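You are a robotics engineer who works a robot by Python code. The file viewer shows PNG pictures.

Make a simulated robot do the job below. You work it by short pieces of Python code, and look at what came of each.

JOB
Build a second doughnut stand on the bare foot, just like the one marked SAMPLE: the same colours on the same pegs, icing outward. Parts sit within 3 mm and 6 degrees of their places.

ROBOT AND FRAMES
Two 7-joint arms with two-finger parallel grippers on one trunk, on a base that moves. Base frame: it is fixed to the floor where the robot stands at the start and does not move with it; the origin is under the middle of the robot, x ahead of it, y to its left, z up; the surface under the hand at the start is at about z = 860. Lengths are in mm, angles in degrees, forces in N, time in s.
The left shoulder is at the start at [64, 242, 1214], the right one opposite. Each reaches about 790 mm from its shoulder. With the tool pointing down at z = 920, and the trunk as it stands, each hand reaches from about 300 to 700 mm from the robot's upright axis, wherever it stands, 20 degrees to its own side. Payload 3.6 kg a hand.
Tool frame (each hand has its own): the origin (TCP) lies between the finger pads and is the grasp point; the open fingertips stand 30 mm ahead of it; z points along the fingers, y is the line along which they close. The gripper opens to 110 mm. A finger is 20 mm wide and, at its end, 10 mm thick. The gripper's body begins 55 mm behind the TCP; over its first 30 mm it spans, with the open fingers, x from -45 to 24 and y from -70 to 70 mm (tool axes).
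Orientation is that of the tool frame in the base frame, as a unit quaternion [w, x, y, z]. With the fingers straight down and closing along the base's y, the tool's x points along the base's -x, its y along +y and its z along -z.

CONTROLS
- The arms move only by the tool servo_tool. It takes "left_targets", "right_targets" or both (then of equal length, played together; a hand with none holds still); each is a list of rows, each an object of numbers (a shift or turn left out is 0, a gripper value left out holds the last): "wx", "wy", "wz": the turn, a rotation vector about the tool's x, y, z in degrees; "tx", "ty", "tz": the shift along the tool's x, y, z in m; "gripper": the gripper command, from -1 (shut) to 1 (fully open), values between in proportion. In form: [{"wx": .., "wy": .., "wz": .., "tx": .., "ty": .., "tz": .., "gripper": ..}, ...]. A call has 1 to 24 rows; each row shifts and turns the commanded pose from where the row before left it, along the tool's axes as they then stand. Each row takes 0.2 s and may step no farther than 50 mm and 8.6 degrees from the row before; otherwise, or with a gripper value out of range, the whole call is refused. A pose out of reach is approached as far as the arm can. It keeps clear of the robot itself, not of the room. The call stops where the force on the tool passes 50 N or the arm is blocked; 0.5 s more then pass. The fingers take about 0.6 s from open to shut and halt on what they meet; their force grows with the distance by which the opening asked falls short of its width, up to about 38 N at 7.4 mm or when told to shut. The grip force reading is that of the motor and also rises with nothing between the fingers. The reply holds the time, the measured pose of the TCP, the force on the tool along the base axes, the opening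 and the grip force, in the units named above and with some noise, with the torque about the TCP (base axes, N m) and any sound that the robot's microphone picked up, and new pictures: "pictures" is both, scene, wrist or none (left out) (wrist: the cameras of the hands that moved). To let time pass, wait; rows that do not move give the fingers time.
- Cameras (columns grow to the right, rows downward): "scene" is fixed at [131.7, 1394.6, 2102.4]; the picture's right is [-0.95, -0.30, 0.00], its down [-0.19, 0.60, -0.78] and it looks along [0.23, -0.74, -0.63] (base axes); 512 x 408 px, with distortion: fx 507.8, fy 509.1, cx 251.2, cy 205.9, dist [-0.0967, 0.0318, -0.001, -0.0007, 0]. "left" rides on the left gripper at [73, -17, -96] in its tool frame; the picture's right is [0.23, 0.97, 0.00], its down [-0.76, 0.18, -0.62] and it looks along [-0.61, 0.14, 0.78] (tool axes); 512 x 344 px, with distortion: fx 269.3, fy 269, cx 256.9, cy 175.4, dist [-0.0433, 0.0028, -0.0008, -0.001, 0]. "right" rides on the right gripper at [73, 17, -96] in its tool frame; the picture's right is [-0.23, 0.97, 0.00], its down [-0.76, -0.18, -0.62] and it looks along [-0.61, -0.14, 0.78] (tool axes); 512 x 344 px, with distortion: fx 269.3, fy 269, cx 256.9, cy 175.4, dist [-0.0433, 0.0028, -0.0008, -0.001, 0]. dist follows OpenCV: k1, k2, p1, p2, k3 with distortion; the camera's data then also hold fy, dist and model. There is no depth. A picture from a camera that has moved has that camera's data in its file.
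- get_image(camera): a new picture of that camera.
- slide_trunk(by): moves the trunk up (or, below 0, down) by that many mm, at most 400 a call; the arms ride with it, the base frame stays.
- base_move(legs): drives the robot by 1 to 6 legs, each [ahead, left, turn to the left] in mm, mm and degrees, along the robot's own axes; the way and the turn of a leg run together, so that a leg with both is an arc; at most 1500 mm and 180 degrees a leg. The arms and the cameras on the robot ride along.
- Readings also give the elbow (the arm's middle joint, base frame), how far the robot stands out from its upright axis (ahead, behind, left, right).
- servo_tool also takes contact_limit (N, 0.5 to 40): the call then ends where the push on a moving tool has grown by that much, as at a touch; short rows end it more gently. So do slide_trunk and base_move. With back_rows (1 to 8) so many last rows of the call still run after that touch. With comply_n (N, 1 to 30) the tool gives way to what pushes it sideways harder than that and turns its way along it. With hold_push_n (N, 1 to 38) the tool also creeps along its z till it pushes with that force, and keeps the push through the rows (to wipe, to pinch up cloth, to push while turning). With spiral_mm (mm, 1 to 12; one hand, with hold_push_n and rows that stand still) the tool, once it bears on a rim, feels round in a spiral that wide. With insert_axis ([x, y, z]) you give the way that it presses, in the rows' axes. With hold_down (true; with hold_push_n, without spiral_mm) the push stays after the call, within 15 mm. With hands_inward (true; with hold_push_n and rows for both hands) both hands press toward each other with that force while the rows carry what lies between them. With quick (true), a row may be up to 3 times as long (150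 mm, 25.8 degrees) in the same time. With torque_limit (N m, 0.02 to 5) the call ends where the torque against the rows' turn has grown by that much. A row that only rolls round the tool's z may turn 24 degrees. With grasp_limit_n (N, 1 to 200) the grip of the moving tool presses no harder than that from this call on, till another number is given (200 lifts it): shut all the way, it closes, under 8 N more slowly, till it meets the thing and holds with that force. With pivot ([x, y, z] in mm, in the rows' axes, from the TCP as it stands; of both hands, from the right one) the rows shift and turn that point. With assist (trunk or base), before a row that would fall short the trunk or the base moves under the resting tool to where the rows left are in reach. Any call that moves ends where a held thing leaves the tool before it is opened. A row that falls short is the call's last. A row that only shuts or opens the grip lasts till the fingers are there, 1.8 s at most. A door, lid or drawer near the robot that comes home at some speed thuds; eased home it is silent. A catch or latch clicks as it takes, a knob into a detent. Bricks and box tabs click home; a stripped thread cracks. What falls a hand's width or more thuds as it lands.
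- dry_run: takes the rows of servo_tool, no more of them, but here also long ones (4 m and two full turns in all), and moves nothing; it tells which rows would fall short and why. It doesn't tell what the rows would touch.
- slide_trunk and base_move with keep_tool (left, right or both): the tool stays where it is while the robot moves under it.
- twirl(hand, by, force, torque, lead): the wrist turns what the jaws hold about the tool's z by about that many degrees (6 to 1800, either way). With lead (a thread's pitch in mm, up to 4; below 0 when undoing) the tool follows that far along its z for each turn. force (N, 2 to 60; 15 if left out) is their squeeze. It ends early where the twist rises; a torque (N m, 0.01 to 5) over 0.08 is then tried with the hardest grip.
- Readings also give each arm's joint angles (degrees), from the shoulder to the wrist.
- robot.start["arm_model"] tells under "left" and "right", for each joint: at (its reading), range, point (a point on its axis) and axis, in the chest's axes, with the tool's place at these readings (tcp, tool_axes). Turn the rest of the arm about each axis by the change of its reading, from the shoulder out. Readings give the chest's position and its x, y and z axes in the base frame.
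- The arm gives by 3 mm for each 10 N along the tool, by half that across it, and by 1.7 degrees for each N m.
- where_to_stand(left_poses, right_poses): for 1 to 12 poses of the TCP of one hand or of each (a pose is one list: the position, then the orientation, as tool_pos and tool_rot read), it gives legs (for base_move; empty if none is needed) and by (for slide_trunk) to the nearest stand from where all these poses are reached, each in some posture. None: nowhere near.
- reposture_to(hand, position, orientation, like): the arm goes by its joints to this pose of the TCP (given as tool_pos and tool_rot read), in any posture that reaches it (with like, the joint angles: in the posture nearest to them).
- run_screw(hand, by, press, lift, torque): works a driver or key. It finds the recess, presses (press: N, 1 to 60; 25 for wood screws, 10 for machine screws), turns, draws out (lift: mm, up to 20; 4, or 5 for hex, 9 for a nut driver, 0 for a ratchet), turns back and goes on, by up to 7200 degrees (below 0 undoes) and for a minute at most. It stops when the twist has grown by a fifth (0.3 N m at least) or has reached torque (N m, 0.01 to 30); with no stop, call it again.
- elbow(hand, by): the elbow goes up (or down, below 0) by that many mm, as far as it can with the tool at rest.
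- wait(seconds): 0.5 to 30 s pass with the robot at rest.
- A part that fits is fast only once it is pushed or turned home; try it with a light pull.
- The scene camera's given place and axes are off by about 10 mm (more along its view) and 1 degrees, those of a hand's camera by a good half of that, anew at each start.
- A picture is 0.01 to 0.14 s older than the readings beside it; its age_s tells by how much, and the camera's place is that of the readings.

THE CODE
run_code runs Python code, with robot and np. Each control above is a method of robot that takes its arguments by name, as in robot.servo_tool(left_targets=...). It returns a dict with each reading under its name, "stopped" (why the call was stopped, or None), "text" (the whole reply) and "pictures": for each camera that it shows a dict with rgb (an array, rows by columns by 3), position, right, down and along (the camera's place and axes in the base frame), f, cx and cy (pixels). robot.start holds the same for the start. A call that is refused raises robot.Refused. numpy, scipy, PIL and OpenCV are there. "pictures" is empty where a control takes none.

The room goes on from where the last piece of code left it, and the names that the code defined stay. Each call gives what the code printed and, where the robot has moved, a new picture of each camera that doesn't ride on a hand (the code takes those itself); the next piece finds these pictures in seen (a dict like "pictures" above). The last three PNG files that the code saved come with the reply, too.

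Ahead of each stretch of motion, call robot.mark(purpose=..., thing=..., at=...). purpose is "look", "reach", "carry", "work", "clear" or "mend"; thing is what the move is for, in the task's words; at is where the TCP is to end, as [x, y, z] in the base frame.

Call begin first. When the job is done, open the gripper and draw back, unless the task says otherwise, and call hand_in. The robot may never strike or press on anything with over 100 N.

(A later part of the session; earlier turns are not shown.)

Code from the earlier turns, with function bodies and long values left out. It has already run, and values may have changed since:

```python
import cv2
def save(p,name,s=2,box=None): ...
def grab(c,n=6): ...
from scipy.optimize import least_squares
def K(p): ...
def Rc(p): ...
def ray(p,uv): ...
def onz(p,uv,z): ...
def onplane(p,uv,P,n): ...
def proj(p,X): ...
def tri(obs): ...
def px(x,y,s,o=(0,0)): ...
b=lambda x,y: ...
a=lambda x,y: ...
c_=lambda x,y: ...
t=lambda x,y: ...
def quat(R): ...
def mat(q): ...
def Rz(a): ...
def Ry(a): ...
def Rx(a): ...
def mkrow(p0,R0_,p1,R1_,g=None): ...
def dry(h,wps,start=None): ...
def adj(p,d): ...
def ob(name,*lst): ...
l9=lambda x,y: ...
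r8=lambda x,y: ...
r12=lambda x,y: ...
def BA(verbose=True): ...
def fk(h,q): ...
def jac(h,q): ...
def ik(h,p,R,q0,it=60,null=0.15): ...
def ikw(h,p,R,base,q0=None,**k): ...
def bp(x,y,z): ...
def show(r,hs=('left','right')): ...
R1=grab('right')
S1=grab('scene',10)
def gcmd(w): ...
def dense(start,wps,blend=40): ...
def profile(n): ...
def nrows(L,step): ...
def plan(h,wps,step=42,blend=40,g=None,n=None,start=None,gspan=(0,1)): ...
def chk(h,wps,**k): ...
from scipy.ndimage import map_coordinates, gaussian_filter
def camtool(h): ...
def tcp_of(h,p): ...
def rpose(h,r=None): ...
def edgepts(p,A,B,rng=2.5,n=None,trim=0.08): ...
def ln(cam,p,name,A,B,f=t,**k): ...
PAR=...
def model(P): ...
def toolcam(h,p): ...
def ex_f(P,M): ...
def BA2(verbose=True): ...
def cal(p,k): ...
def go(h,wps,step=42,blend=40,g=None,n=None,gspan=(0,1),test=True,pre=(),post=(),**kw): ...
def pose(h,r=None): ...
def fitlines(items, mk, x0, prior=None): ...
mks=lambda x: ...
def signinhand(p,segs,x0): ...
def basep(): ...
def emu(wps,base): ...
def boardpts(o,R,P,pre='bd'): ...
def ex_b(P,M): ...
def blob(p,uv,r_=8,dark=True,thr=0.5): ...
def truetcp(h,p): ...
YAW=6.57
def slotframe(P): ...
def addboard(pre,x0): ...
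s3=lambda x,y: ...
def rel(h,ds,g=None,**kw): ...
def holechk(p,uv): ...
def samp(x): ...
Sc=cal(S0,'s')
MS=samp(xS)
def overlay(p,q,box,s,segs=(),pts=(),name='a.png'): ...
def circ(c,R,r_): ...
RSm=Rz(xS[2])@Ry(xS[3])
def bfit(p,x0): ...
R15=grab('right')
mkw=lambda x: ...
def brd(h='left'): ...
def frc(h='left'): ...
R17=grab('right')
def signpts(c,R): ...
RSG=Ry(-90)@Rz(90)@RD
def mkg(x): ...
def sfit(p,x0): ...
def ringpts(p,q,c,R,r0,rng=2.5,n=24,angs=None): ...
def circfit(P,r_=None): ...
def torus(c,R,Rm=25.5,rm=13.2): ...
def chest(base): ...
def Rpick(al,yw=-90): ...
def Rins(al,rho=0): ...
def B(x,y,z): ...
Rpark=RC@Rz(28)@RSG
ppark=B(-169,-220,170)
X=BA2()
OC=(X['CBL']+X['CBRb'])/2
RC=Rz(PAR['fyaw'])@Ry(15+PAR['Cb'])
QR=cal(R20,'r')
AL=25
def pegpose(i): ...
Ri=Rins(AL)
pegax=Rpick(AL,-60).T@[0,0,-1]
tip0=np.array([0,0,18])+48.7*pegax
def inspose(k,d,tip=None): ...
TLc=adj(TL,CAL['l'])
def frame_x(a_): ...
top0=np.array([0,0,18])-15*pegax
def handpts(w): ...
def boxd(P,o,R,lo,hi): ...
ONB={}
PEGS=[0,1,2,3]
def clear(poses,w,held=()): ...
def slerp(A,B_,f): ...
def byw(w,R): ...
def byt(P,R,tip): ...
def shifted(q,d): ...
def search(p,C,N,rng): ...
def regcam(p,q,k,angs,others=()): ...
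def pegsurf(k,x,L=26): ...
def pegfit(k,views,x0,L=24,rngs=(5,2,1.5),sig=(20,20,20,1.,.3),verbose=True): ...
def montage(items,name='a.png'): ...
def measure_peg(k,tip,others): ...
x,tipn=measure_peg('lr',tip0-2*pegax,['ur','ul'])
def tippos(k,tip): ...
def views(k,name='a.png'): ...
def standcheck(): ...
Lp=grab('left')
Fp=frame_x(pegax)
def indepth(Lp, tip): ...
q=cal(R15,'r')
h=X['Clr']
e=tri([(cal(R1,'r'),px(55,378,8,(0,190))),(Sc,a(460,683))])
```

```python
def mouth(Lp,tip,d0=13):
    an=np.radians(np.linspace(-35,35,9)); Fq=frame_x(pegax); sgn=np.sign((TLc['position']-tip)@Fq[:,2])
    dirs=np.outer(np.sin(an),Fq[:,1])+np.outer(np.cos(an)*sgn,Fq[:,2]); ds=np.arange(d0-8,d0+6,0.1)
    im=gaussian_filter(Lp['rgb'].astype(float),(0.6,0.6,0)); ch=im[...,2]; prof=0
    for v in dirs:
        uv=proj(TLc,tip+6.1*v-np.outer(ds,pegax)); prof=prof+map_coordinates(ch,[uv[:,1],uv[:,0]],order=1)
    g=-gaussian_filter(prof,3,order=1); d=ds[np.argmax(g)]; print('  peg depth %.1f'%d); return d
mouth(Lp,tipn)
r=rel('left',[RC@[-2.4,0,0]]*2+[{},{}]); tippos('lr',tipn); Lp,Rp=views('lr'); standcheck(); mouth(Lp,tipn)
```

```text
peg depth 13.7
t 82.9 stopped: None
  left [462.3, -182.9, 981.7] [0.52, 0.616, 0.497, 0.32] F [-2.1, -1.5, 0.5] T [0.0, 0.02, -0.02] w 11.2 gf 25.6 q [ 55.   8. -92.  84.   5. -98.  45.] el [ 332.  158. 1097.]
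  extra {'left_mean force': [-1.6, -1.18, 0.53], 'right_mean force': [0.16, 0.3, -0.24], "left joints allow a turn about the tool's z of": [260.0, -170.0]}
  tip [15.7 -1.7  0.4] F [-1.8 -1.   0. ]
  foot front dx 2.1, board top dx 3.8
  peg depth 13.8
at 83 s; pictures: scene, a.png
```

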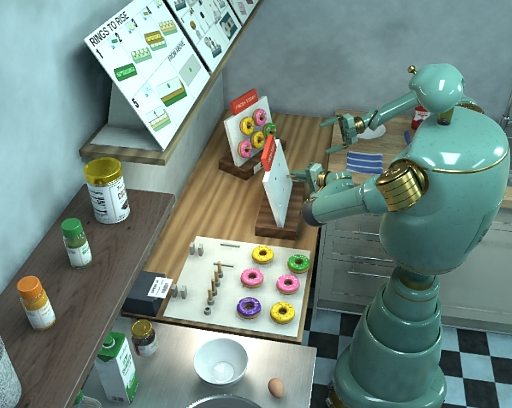

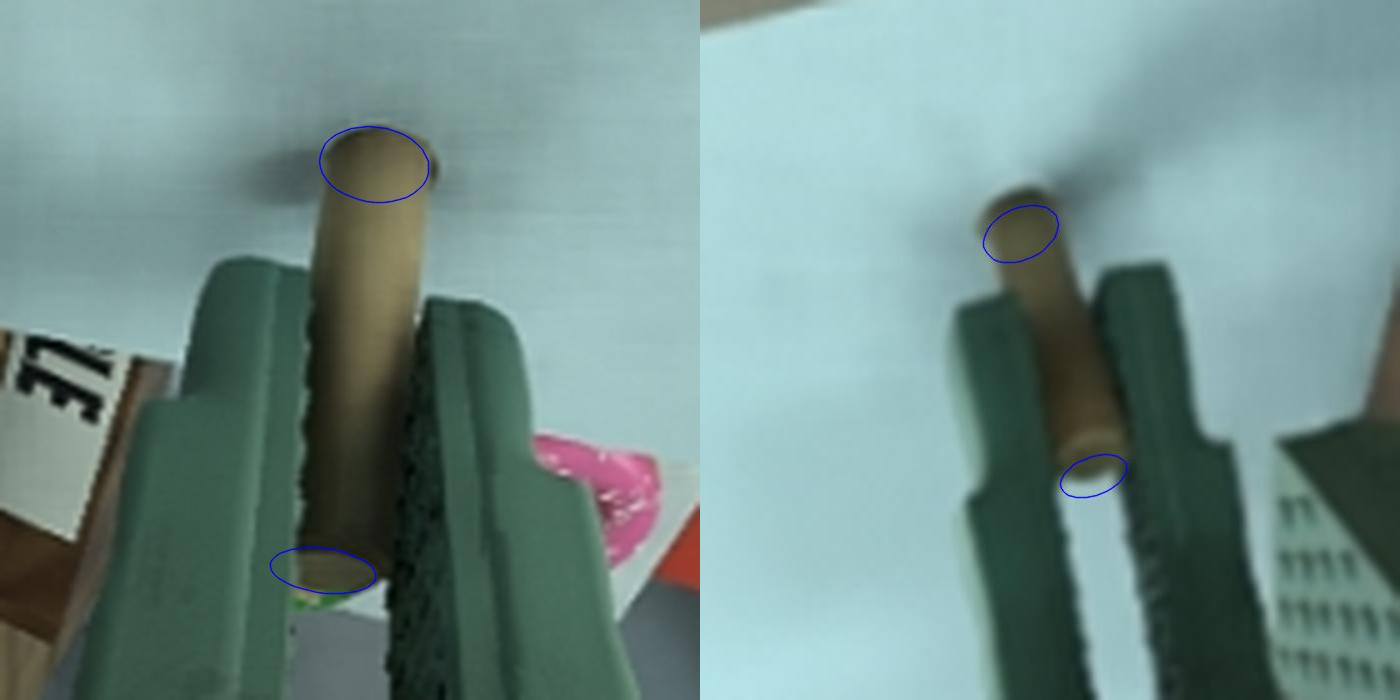

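```python
r=rel('left',[RC@[-1.6,0,0]]*2+[{},{}]); tippos('lr',tipn); Lp,Rp=views('lr'); standcheck(); mouth(Lp,tipn)
```

```text
t 83.8 stopped: None
  left [460.4, -183.3, 983.2] [0.519, 0.616, 0.498, 0.322] F [1.5, -0.2, 0.9] T [-0.02, -0.06, -0.01] w 11.2 gf 25.7 q [ 55.   7. -92.  84.   5. -99.  45.] el [ 331.  155. 1095.]
  extra {'left_mean force': [0.61, -0.28, 0.78], 'right_mean force': [0.1, -0.24, -0.18], "left joints allow a turn about the tool's z of": [260.0, -170.0]}
  tip [13.5 -1.1  1.1] F [ 0.3 -0.3  0.9]
  foot front dx 1.9, board top dx 3.5
  peg depth 12.2
at 84 s; pictures: scene, a.png
```

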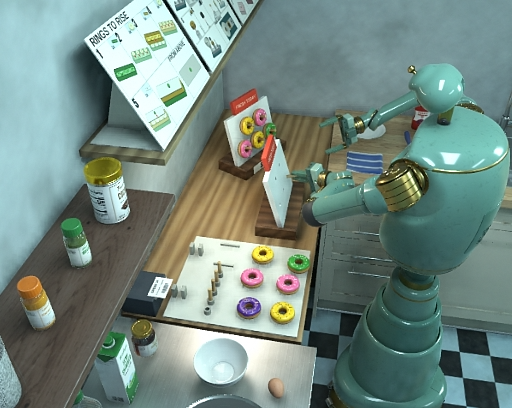

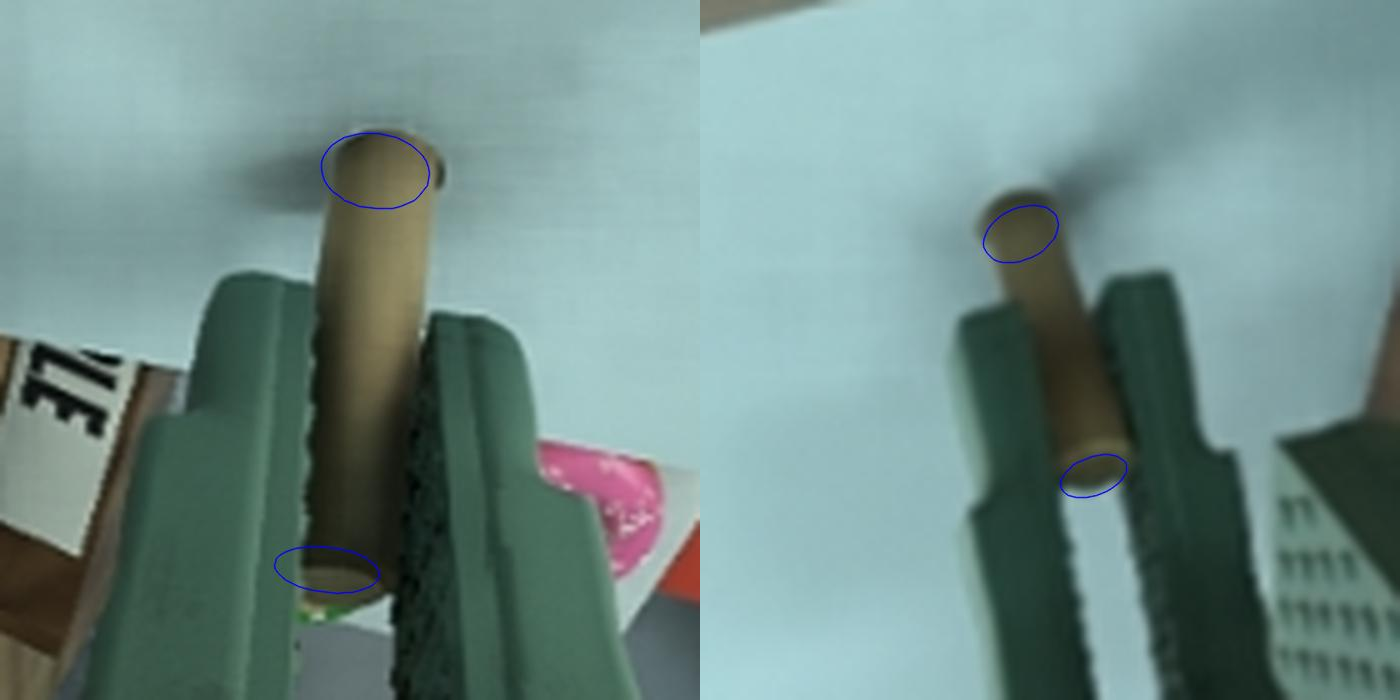

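```python
Rhd=Rz(YAW+30)@Ry(15)@RSG; F0=np.array([PAR['fx'],PAR['fy'],PAR['ftop']])
phd=F0+Rz(YAW)@[-38,-141,0]-Rhd@[0,65,27]
p,R=pose('right'); wps=[(phd+[0,0,12]-25*Rhd[:,2],Rhd),(phd+[0,0,7],Rhd)]
rows,ps=plan('right',wps,step=30,blend=15); print(robot.dry_run(right_targets=rows)['text'],clear(ps,110))
pl,Rl=pose('left'); HL=pl+handpts(30)@Rl.T; HR=phd+handpts(110)@Rhd.T; print('hand gap',np.linalg.norm(HL[:,None]-HR[None],axis=2).min())
robot.mark(purpose='reach',thing='foot',at=list(phd))
r=go('right',wps,step=30,blend=15)
robot.mark(purpose='work',thing='foot',at=list(phd))
r=rel('right',[[0,0,-2.5]]*5+[{},{}]); print(pose('right')[0]-phd)
Rp=grab('right'); save(Rp,'a.png',3)
```

```text
every row is in reach {'foot': (6, 7), 'board': (24, 7)}
hand gap 21.48403785665037
t 86.5 stopped: None
  right [460.2, -243.8, 981.9] [-0.543, 0.709, -0.359, 0.272] F [-0.2, -0.4, 1.2] T [-0.02, -0.02, -0.01] w 110.1 gf 0.1 q [  68.   36. -101.   81.   37.   17.  -66.] el [  81. -450. 1173.]
  extra {"right joints allow a turn about the tool's z of": [270.0, -180.0]}
t 88.0 stopped: None
  right [458.0, -244.9, 976.1] [-0.545, 0.707, -0.356, 0.274] F [-2.5, -2.7, 15.2] T [-0.06, 0.03, -0.01] w 107.9 gf 0.0 q [  67.   36. -101.   79.   36.   19.  -67.] el [  80. -448. 1170.]
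  extra {'left_mean force': [0.46, -0.61, 0.69], 'right_mean force': [-2.83, -2.15, 15.22], "right joints allow a turn about the tool's z of": [270.0, -180.0]}
[-1.3 -0.2  1. ]
at 88 s; pictures: scene, a.png
```

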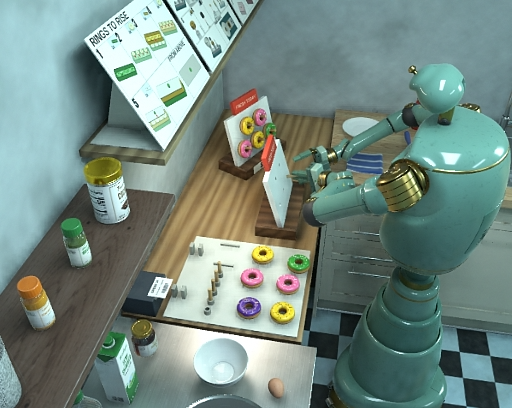

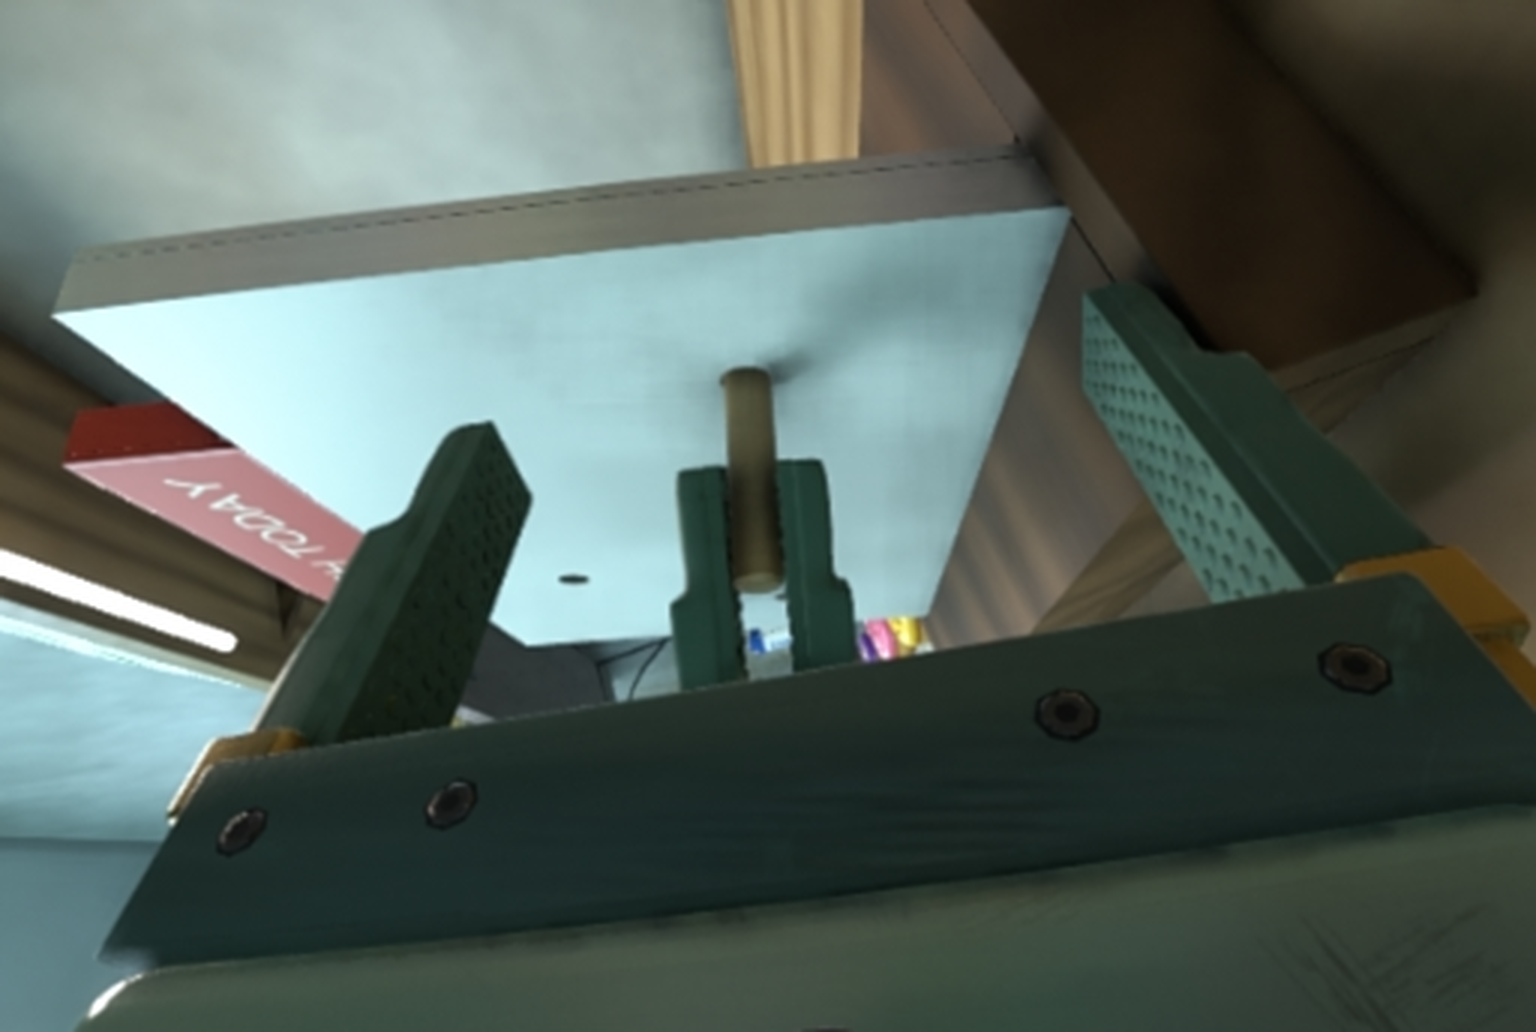

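```python
r=rel('right',[[0,0,-2]]*2)
robot.mark(purpose='work',thing='peg',at=list(inspose('lr',-16)[0]))
r=rel('left',[RC@[3,0,0]]*6+[{},{}]); tippos('lr',tipn); Lp=grab('left',3); mouth(Lp,tipn); print(r['right_mean force'])
Rp2=grab('right',3); save(Rp2,'a.png',2)
```

```text
t 88.7 stopped: None
  right [457.9, -245.0, 975.8] [-0.546, 0.706, -0.356, 0.275] F [-1.7, -3.1, 20.0] T [0.06, -0.04, -0.01] w 107.4 gf 0.0 q [  67.   35. -101.   79.   36.   19.  -67.] el [  80. -448. 1170.]
  extra {"right joints allow a turn about the tool's z of": [270.0, -180.0]}
t 90.4 stopped: None
  left [466.0, -184.3, 980.3] [0.522, 0.617, 0.494, 0.32] F [-18.1, -2.0, 8.4] T [-0.01, -0.1, -0.06] w 11.4 gf 22.9 q [ 55.   8. -92.  83.   5. -96.  45.] el [ 332.  155. 1102.]
  extra {'left_mean force': [-19.35, -1.21, 8.22], 'right_mean force': [3.16, -1.35, 17.37], "left joints allow a turn about the tool's z of": [260.0, -170.0]}
  tip [19. -3.  1.] F [-20.9   1.    2.5]
  peg depth 14.3
[3.16, -1.35, 17.37]
at 90 s; pictures: scene, a.png
```

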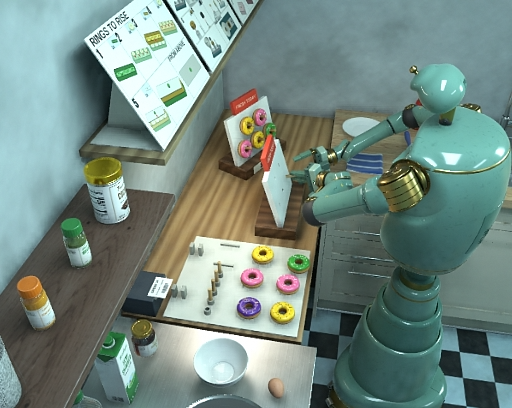

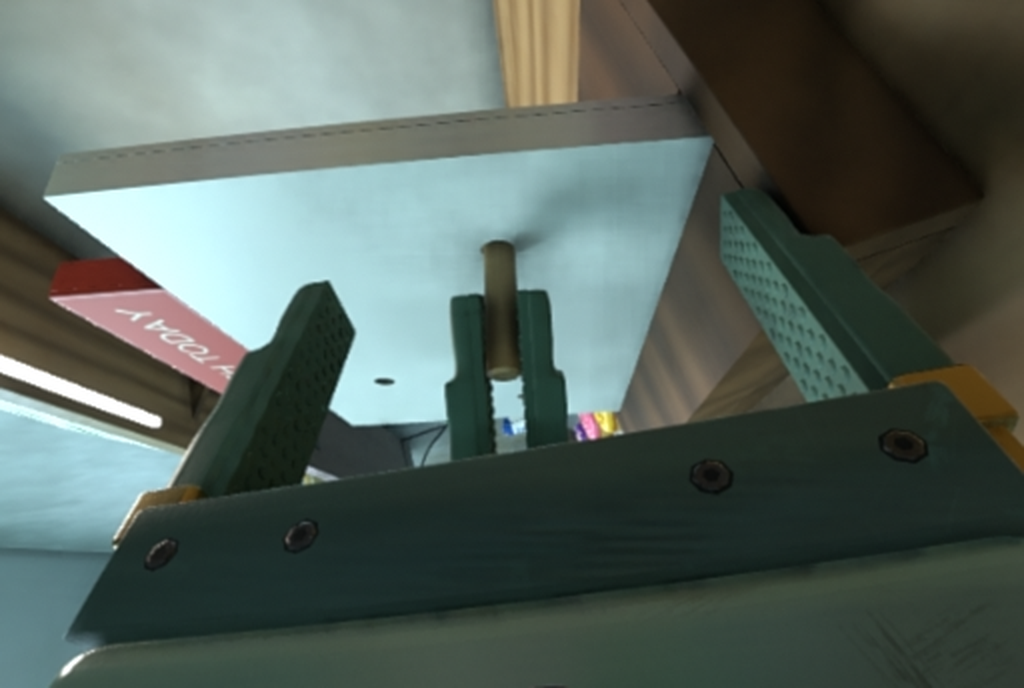

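```python
r=rel('left',[RC@[-4,0,0]]*4+[{},{}]); tippos('lr',tipn); Lp=grab('left',3); mouth(Lp,tipn); print(r['right_mean force'])
Rp2=grab('right',3); save(Rp2,'a.png',2)
```

```text
t 91.7 stopped: None
  left [461.2, -183.1, 982.8] [0.519, 0.617, 0.496, 0.322] F [0.4, -2.3, 0.2] T [-0.02, 0.0, -0.07] w 10.9 gf 23.0 q [ 55.   7. -92.  84.   5. -98.  44.] el [ 330.  158. 1097.]
  extra {'left_mean force': [0.29, -1.47, 0.16], 'right_mean force': [-0.94, -2.82, 21.0], "left joints allow a turn about the tool's z of": [260.0, -170.0]}
  tip [14.1 -1.8  1.1] F [ 0.1 -1.5  0.2]
  peg depth 10.1
[-0.94, -2.82, 21.0]
at 92 s; pictures: scene, a.png
```

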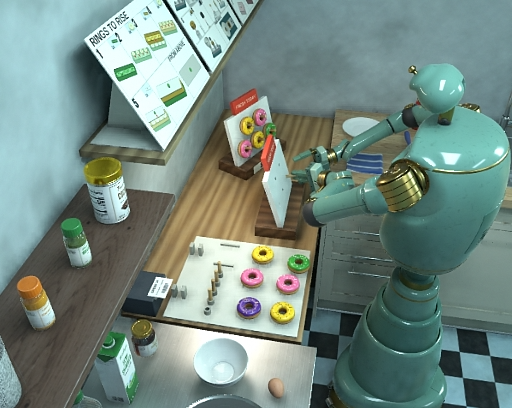

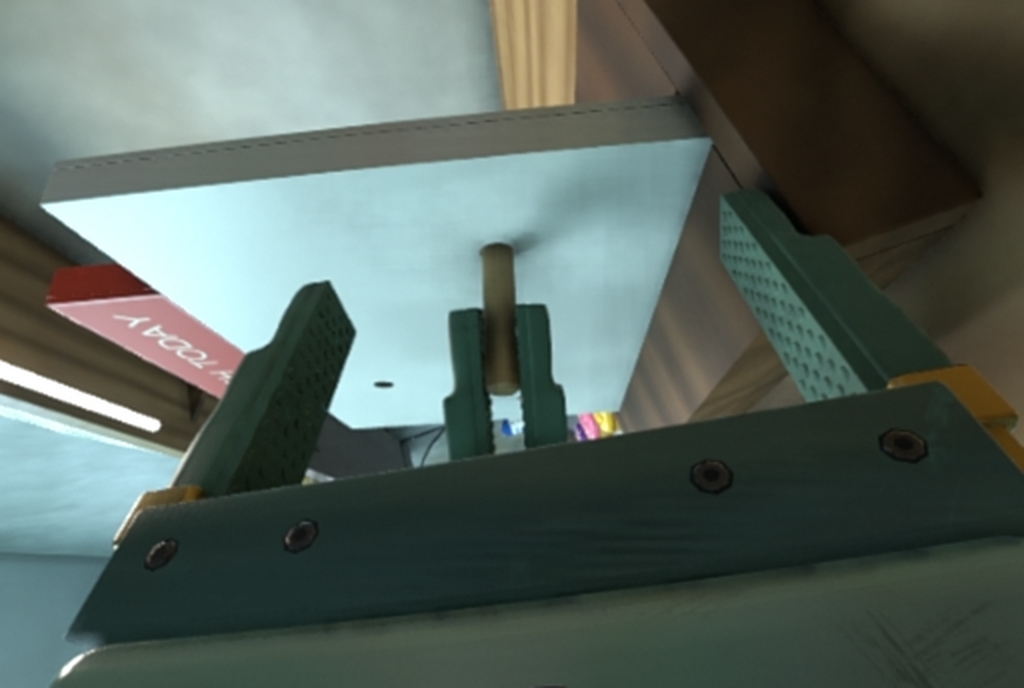

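```python
r=rel('left',[RC@[3.5,-0.5,0],RC@[3.5,0,0],{}]); tippos('lr',tipn); Lp=grab('left',3); d=mouth(Lp,tipn)
assert d>13.2
ONB['lr']=False
pg,Rg=pegpose(3); PEGS.remove(3)
pl,Rl=pose('left'); pr,Rr=pose('right')
robot.mark(purpose='clear',thing='peg',at=list(pl-45*Rl[:,2]))
rl,_=plan('left',[(pl-48*Rl[:,2],Rl)],n=3); rr,_=plan('right',[(pr+[0,0,32],Rr)],n=3)
r=show(robot.servo_tool(left_targets=[{'gripper':gcmd(30)}]+rl,right_targets=[{}]+rr))
via=byt(B(-50,150,80),slerp(Rg,Ri,.9),tip0)
wl=[via,(pg-60*Rg[:,2]+[0,0,15],Rg),(pg,Rg)]
rl,ps=plan('left',wl,step=44,blend=[90,40],g=36); print(len(rl),clear(ps[:-2],36))
rr,ps=plan('right',[(ppark,Rpark)],n=6); rr+=[{}]*(len(rl)-6); print(clear(ps,110))
print(robot.dry_run(left_targets=rl,right_targets=rr)['text'])
save(grab('left',2),'a.png',2)
```

```text
t 92.4 stopped: None
  left [464.6, -182.9, 981.5] [0.518, 0.617, 0.497, 0.323] F [-6.3, 0.1, 2.2] T [-0.01, 0.0, -0.02] w 10.9 gf 23.0 q [ 56.   7. -93.  83.   6. -97.  46.] el [ 333.  156. 1103.]
  extra {"left joints allow a turn about the tool's z of": [260.0, -170.0]}
  tip [18.3 -1.6  1. ] F [-6.6  0.8  0.4]
  peg depth 14.3
t 94.8 stopped: None
  left [426.4, -166.4, 992.9] [0.517, 0.617, 0.498, 0.323] F [0.8, -0.3, 0.2] T [-0.01, 0.0, 0.0] w 29.7 gf 0.0 q [  51.    9.  -90.   93.    6. -107.   45.] el [ 322.  172. 1088.]
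  right [460.3, -245.0, 997.1] [-0.543, 0.709, -0.357, 0.273] F [0.3, 0.5, -0.4] T [-0.02, -0.01, -0.01] w 110.0 gf 0.1 q [  70.   37. -100.   83.   36.   15.  -64.] el [  75. -453. 1184.]
  extra {"left joints allow a turn about the tool's z of": [270.0, -170.0], "right joints allow a turn about the tool's z of": [270.0, -190.0]}
19 {'peglr': (21, 0)}
{'foot': (29, 0)}
every row is in reach
at 95 s; pictures: scene, a.png
```

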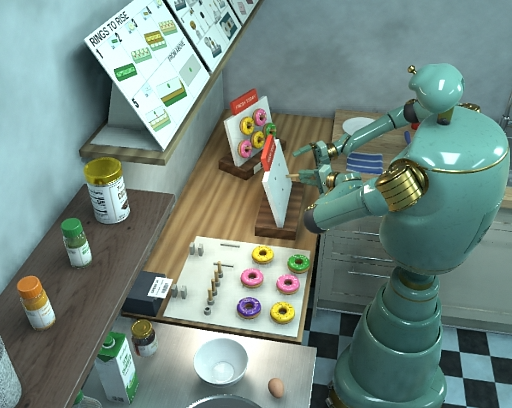

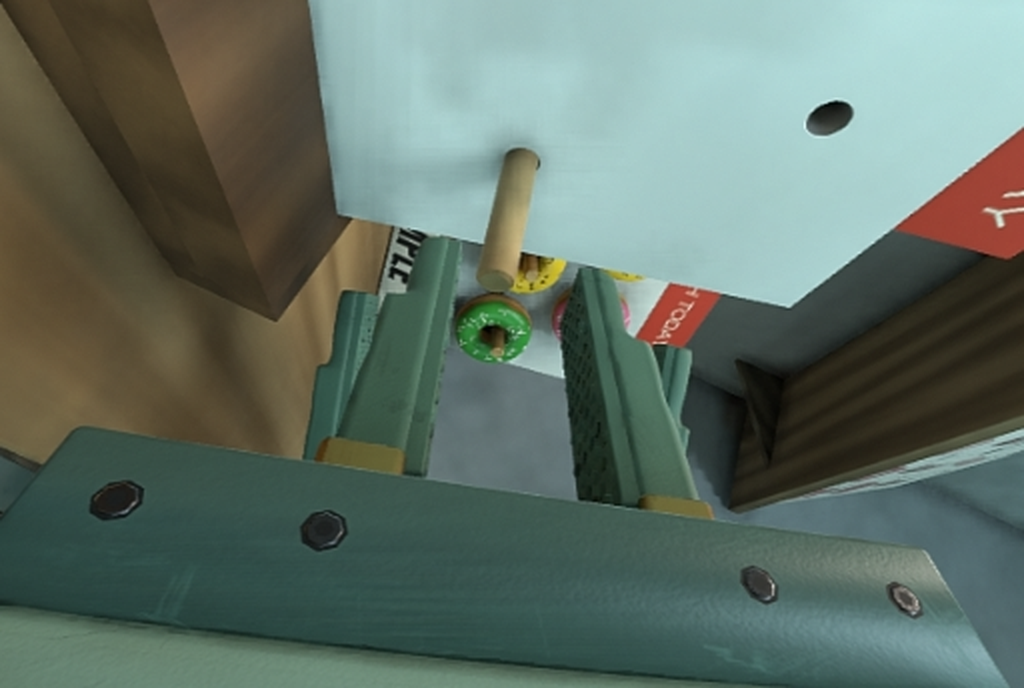

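```python
L17=grab('left')
robot.mark(purpose='reach',thing='peg',at=list(pg))
r=show(robot.servo_tool(left_targets=rl,right_targets=rr)); print(pose('left')[0]-pg)
Lp=grab('left'); R22=grab('right'); save(R22,'b.png',3)
def pegview(Lp,name='a.png'): overlay(Lp,TLc,(200,60,320,210),5,[circ(top0,Fp,5),circ(top0+pegax*1,Fp,6),circ(top0+46*pegax,Fp,6),circ(top0+64*pegax,Fp,11.5)],name=name)
pegview(Lp)
```

```text
t 99.0 stopped: None
  left [591.5, 427.7, 929.7] [0.194, 0.441, 0.871, -0.099] F [0.5, -0.2, 0.4] T [-0.01, 0.0, 0.0] w 36.0 gf 0.1 q [ 52.  77. -76.  62. 136. -56. -50.] el [ 286.  485. 1234.]
  right [384.0, -329.2, 1086.2] [-0.566, 0.676, -0.405, 0.243] F [-0.4, 0.3, 0.4] T [-0.02, 0.01, -0.01] w 110.0 gf 0.0 q [  89.   59. -115.  102.   34.   20.  -50.] el [ -11. -515. 1269.]
  extra {"left joints allow a turn about the tool's z of": [120.0, -230.0], "right joints allow a turn about the tool's z of": [250.0, -200.0]}
[-0.1  2.3 -1.9]
at 99 s; pictures: scene, b.png, a.png
```

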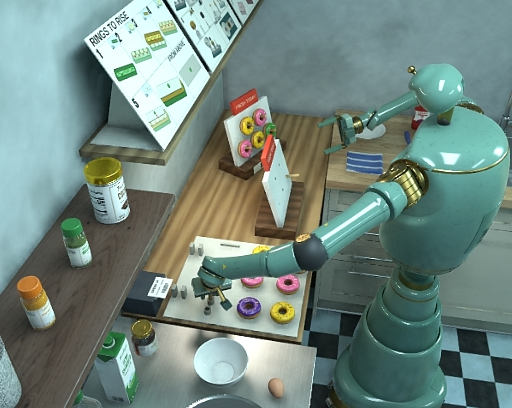

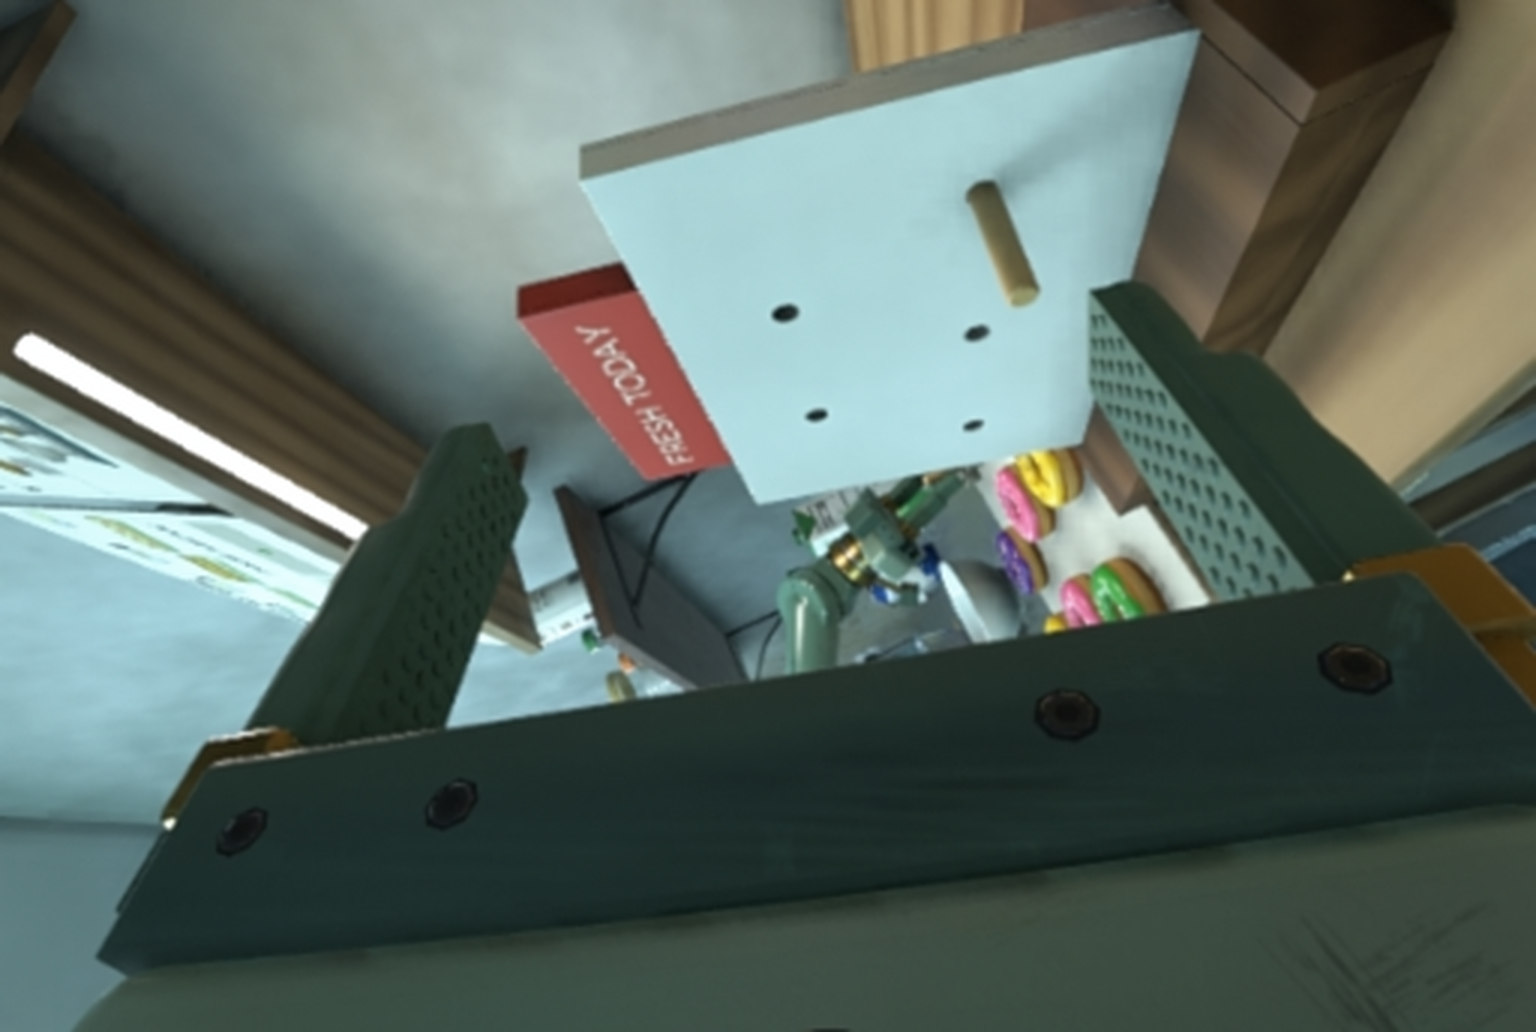

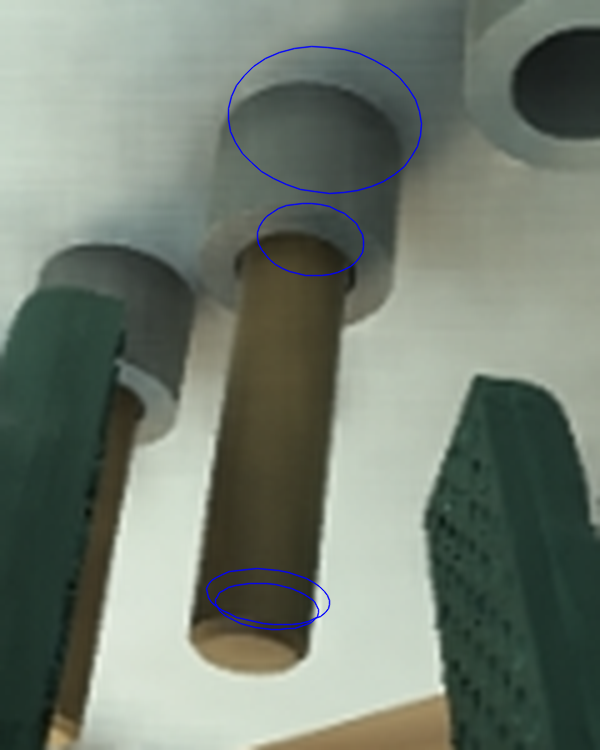

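```python
def reregister(Rp,holes,extra=()):
    global OC,RC,QR
    q=cal(Rp,'r'); yaw0=np.degrees(np.arctan2(RC[1,0],RC[0,0])); lean0=-np.degrees(np.arcsin(RC[2,0]))
    mk=lambda x:boardpts(OC+np.r_[x[:2],0],Rz(yaw0+x[2])@Ry(lean0+x[3]),PAR,'C'); x=np.zeros(10)
    for rng in (5,1.5):
        M=mk(x); qq=adj(q,x[4:]); E=[]
        for A,B_,f0,f1 in [('CTR','CTL',0,.2),('CBL','CTL',.2,1),('CBR','CTR',.2,1),('CBRb','CTRb',.65,1),('CTR','CTL',.82,1)]:
            e=edgepts(Rp,proj(qq,M[A]*(1-f0)+M[B_]*f0),proj(qq,M[A]*(1-f1)+M[B_]*f1),rng=rng); E.append((A,B_,np.array([Rc(q).T@ray(q,u)[1] for u in e])))
        H=[]
        for k in holes:
            u=proj(qq,M['C'+k]); x0,y0=np.round(u).astype(int); w=gaussian_filter(Rp['rgb'][...,1].astype(float),1)[y0-5:y0+6,x0-5:x0+6]; j,i=np.unravel_index(w.argmin(),w.shape)
            H.append((k,blob(Rp,(x0-5+i,y0-5+j),8,thr=0.45)[0]))
        def f(x):
            M=mk(x); qq=adj(q,x[4:]); res=list(x/[10,10,2,.15,.6,.6,.6,.08,.08,.08])
            for A,B_,ds in E:
                n=Rc(qq).T@np.cross(M[A]-qq['position'],M[B_]-qq['position']); res+=list(ds@n/np.linalg.norm(n)*269/(0.15*np.sqrt(len(ds))+.1))
            for k,u in H: res+=list((proj(qq,M['C'+k])-u)/0.25)
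            for qe,k,u in extra: res+=list((proj(qe,M[k])-u)/1.2)
            return np.array(res)
        x=least_squares(f,x,loss='soft_l1').x
    X.update(mk(x)); OC=OC+np.r_[x[:2],0]; RC=Rz(yaw0+x[2])@Ry(lean0+x[3]); QR=adj(q,x[4:])
    with np.printoptions(precision=2): print('board moved',x[:4],'cam',x[4:],'yaw,lean',yaw0+x[2],lean0+x[3])
q17=cal(L17,'l')
reregister(R22,['ur','ul','lm','ll'],[(q17,'Cur',blob(L17,px(829,118,2),16,thr=0.4)[0]),(q17,'CTR',px(789,306,2))])
Ri=Rins(AL)
def pegoffset(Lp):
    ys=[]
    for s_ in (-1,1):
        A=top0+12*pegax+[0,6*s_,0];B_=top0+36*pegax+[0,6*s_,0]; e=edgepts(Lp,proj(TLc,A),proj(TLc,B_),rng=7); 
        ys.append(np.median([onplane(TLc,u,top0,Fp[:,2])[1] for u in e]))
    print('  peg sides',np.round(ys,1)); return np.mean(ys)
def grip_peg():
    dy=pegoffset(grab('left',3)); assert abs(dy)<4
    r=show(robot.servo_tool(left_targets=[{'ty':float(dy)/1000,'gripper':gcmd(24)},{'gripper':-1}],grasp_limit_n=25),('left',))
    assert 9<r['left_gripper_width']<14
def carry_peg(k):
    tp,tR=pose('left'); robot.mark(purpose='carry',thing='peg',at=list(inspose(k,-14,tipn)[0]))
    via=byt(B(-50,150,80),slerp(Rg,Ri,.9),tip0); wps=[(tp+[0,0,85],tR),via,inspose(k,35,tipn),inspose(k,7,tipn)]
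    print(clear(plan('left',wps,step=44,blend=[35,90,15])[1][2:-3],12,[tip0]))
    return go('left',wps,step=44,blend=[35,90,15])
grip_peg(); carry_peg('ur')
x,tip2=measure_peg('ur',tipn,['ul','lm'])
```

```text
board moved [ 3.19 -0.98  0.65 -0.03] cam [-0.02  0.23 -0.07 -0.04 -0.04  0.02] yaw,lean 7.197894159146477 16.172104910096962
  peg sides [-7.   4.6]
t 100.4 stopped: None
  left [589.6, 425.6, 929.1] [0.193, 0.441, 0.871, -0.099] F [-0.2, -0.4, 0.3] T [0.01, -0.01, 0.02] w 11.1 gf 25.1 q [ 52.  77. -76.  62. 136. -56. -49.] el [ 288.  484. 1236.]
  extra {"left joints allow a turn about the tool's z of": [130.0, -230.0]}
{'cup2': (24, 1)}
t 104.9 stopped: None
  left [466.0, -137.2, 1069.4] [0.516, 0.613, 0.501, 0.327] F [1.5, 0.7, 0.7] T [0.0, 0.01, -0.01] w 11.1 gf 25.1 q [  57.   17.  -84.  105.   15. -110.   38.] el [ 352.  204. 1117.]
  extra {"left joints allow a turn about the tool's z of": [270.0, -190.0]}
reg [-0.   -0.48  0.24] [-0.   -0.13  0.38] [ 0.41  0.91 -0.75 -0.15  0.09  1.11] pred [-2.47 -1.82  1.3   0.35  0.03]
tip rel hole [-0.36 -1.8   1.1 ] yaw,pitch [0.21 0.06] bias [-0.56 -0.34] med 0.19625799506107156
tip in tool [21.3 -0.2 63. ]
at 105 s; pictures: scene, a.png
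```

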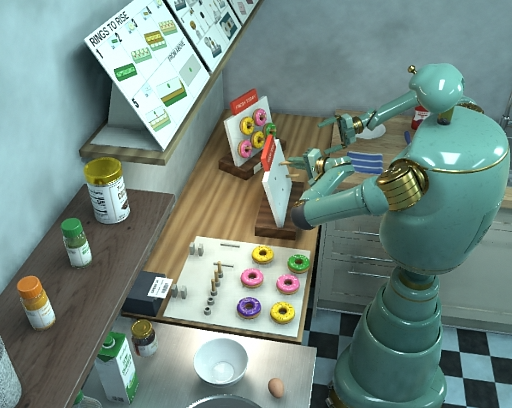

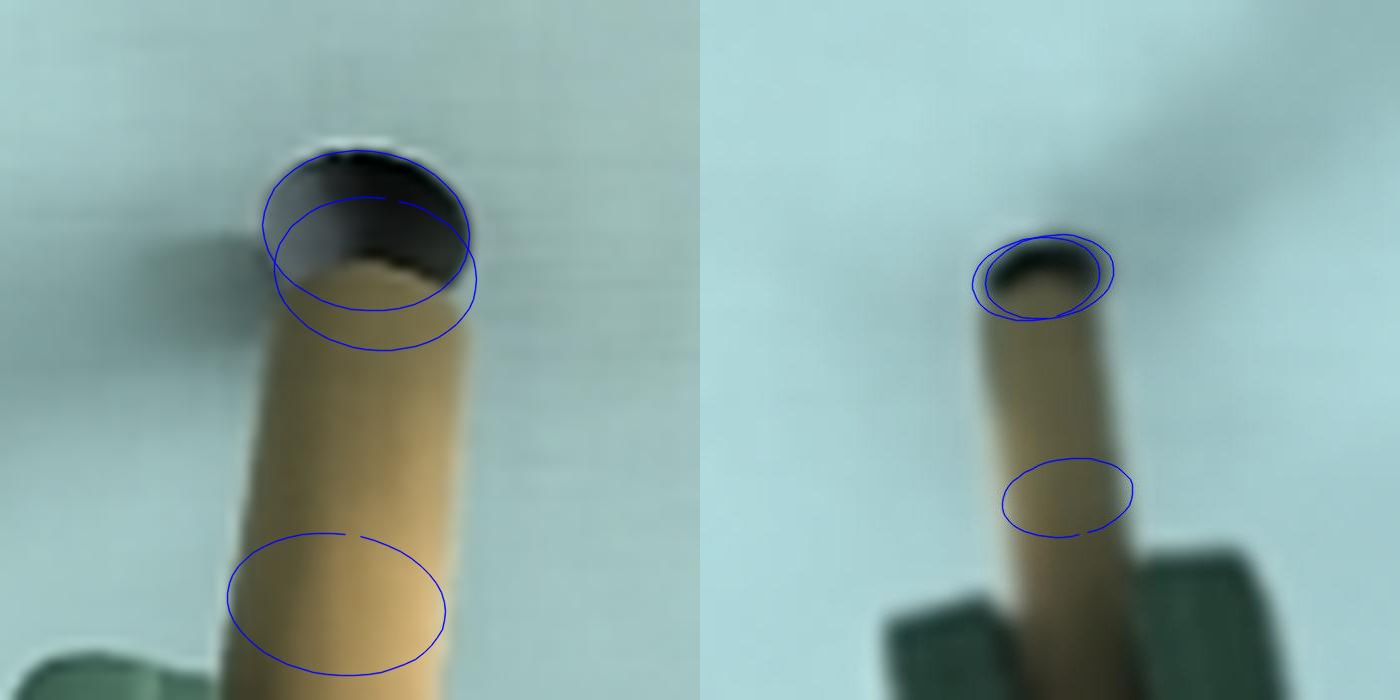

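```python
search0=search
def search(p,C,N,rng):
    if rng<2.5: return search0(p,C,N,rng)
    im=gaussian_filter(p['rgb'].astype(float),(0.6,0.6,0)); ch=im[...,0]-im[...,2]; ts=np.arange(-rng*2,rng*2,0.1); out=[]
    for c,nn in zip(C,N):
        q=c+ts[:,None]*nn; v=map_coordinates(ch,[q[:,1],q[:,0]],order=1)>12
        j=np.nonzero(v[:-1]&~v[1:])[0]; out.append(c+nn*(ts[j[np.argmin(np.abs(ts[j]))]] if len(j) else 0))
    return np.array(out)
def holeuv(Rp,k):
    u=proj(QR,X['C'+k]); x0,y0=np.round(u).astype(int); w=gaussian_filter(Rp['rgb'][...,1].astype(float),1)[y0-4:y0+5,x0-4:x0+5]; j,i=np.unravel_index(w.argmin(),w.shape)
    return blob(Rp,(x0-4+i,y0-4+j),8,thr=0.45)[0]
def imshift(A,B_,box):
    g=lambda p:gaussian_filter(p['rgb'][box[1]:box[3],box[0]:box[2],1].astype(np.float32),0.8)
    _,W=cv2.findTransformECC(g(A),g(B_),np.eye(2,3,dtype=np.float32),cv2.MOTION_TRANSLATION,(3,100,1e-6),None,1); return W[:,2].astype(float)
RREF=R22
def rcam(Rp,k):
    sh=imshift(RREF,Rp,(185,75,235,150)); u=holeuv(RREF,k)+sh
    return shifted(QR,X['C'+k]-onplane(QR,u,X['C'+k],ray(QR,u)[1])),sh
def measure_peg(k,tip):
    Lp=grab('left');Rp=grab('right')
    ql,dl,e1=regcam(Lp,cal(Lp,'l'),k,np.linspace(-80,80,18)); qr,sh=rcam(Rp,k)
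    tp,tR=truetcp('left',Lp); x0=np.r_[RC.T@(tp+tR@tip-X['C'+k])+dl,0,0]; a_=RC.T@pose('left')[1]@pegax; x0[3]=np.degrees(a_[1]);x0[4]=-np.degrees(a_[2])
    with np.printoptions(precision=2): print('reg',dl,sh,'pred',x0)
    x=pegfit(k,[(Lp,ql),(Rp,qr)],x0,rngs=(5,3,1.0))
    S=pegsurf(k,x); segs=[circ(X['C'+k],RC,6.1),S[48:96],S[96:]]
    montage([(Lp,ql,X['C'+k]-10*RC[:,0],35,10,segs),(Rp,qr,X['C'+k]-10*RC[:,0],25,14,segs)])
    tn=tR.T@(X['C'+k]+RC@(x[:3]-dl)-tp); print('tip in tool',tn)
    return x,tn
x,tip2=measure_peg('ur',tipn-2.5*pegax)
```

```text
reg [-0.   -0.48  0.26] [-0.09  0.27] pred [-4.97 -1.83  1.32  0.35  0.03]
tip rel hole [-5.05 -2.    1.23] yaw,pitch [0.16 0.07] bias [-0.45 -0.29] med 0.11836153458721832
tip in tool [19.2 -0.1 58.8]
at 105 s; pictures: a.png
```

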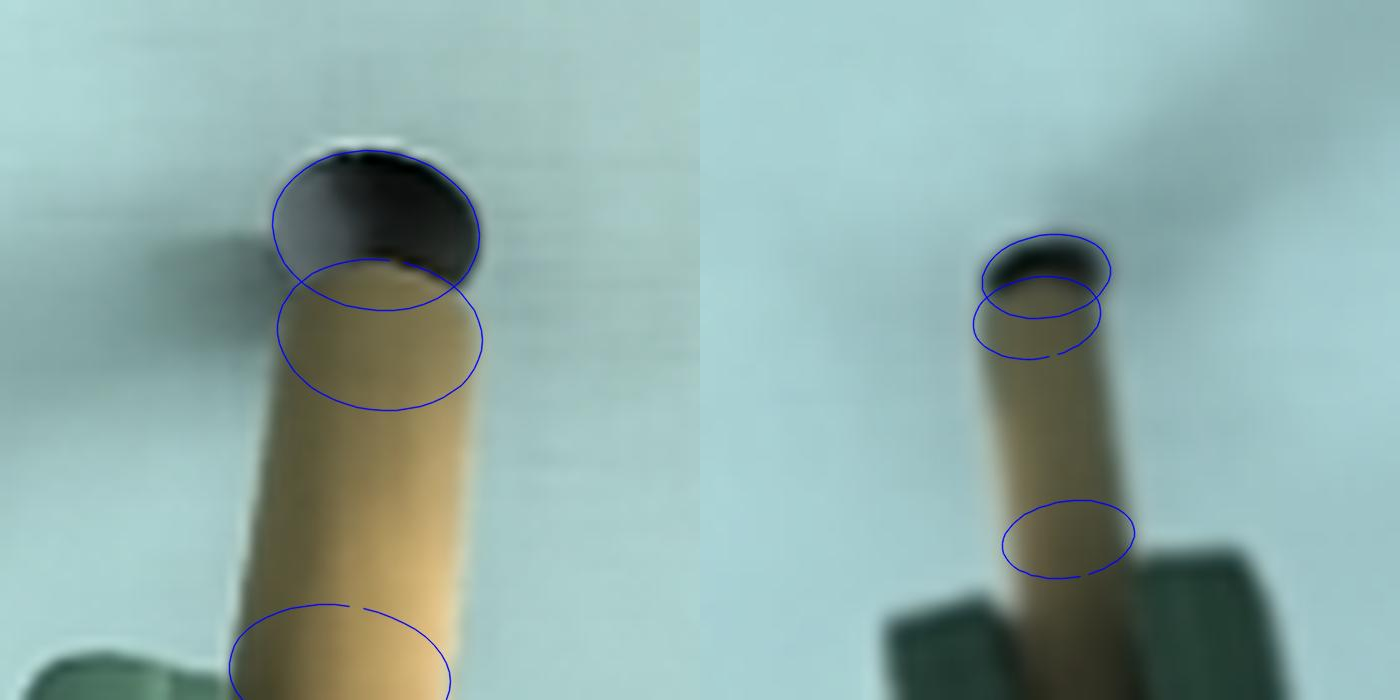

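```python
r=rel('left',[RC@[1.5,-x[1],-x[2]]]); x,tip2=measure_peg('ur',tip2)
```

```text
t 105.3 stopped: None
  left [467.5, -136.3, 1068.6] [0.516, 0.613, 0.501, 0.327] F [-0.2, 0.6, 0.2] T [-0.01, 0.02, 0.02] w 11.1 gf 24.4 q [  57.   17.  -84.  105.   15. -109.   38.] el [ 356.  206. 1116.]
  extra {"left joints allow a turn about the tool's z of": [270.0, -190.0]}
reg [ 0.    0.86 -2.11] [-0.06  0.21] pred [-4.74  0.46  0.05  0.3   0.02]
tip rel hole [-3.78 -0.39  0.18] yaw,pitch [0.35 0.03] bias [-0.39 -0.31] med 0.12494978311890559
tip in tool [18.8 -0.  60.1]
at 105 s; pictures: scene, a.png
```

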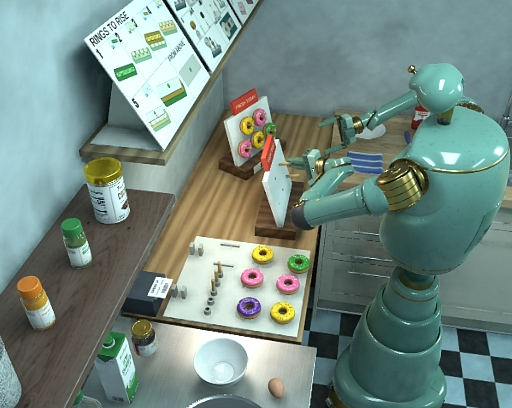

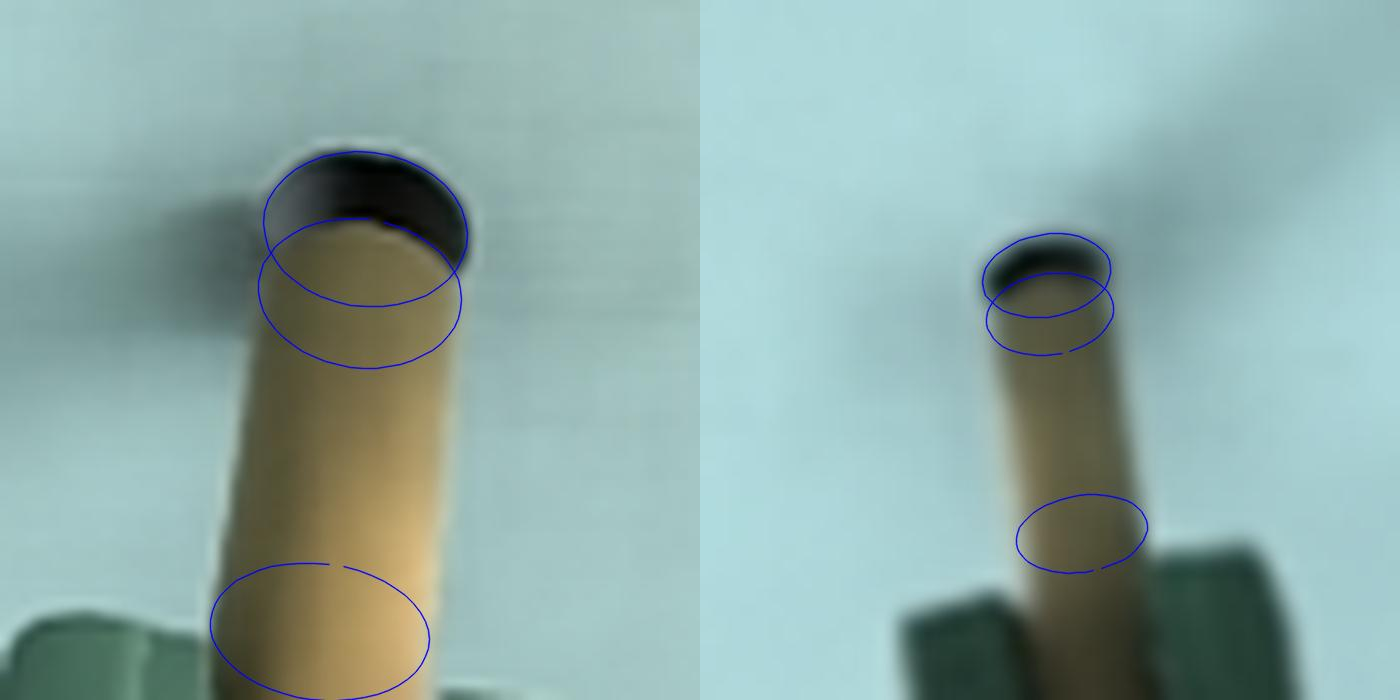

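```python
def push_peg(k,x,tip):
    tot=-x[0]+14+2.5; n=int(np.ceil((tot-2)/2.2))
    r=rel('left',[RC@[2,-x[1],-x[2]]]+[RC@[(tot-2)/n,0,0]]*n,contact_limit=7); v=tippos(k,tip); Lp,Rp=views(k); return mouth(Lp,tip,max(v[0],7))
d=push_peg('ur',x,tip2)
```

```text
t 107.7 stopped: None
  left [484.8, -133.0, 1063.4] [0.516, 0.613, 0.501, 0.327] F [-1.1, -0.4, -0.1] T [-0.01, 0.09, 0.02] w 11.1 gf 24.9 q [  58.   18.  -84.  103.   14. -105.   38.] el [ 361.  208. 1120.]
  extra {"left joints allow a turn about the tool's z of": [270.0, -190.0]}
  tip [14.5  0.9  0.7] F [-1.1 -0.3 -0.4]
  peg depth 13.9
at 108 s; pictures: scene, a.png
```

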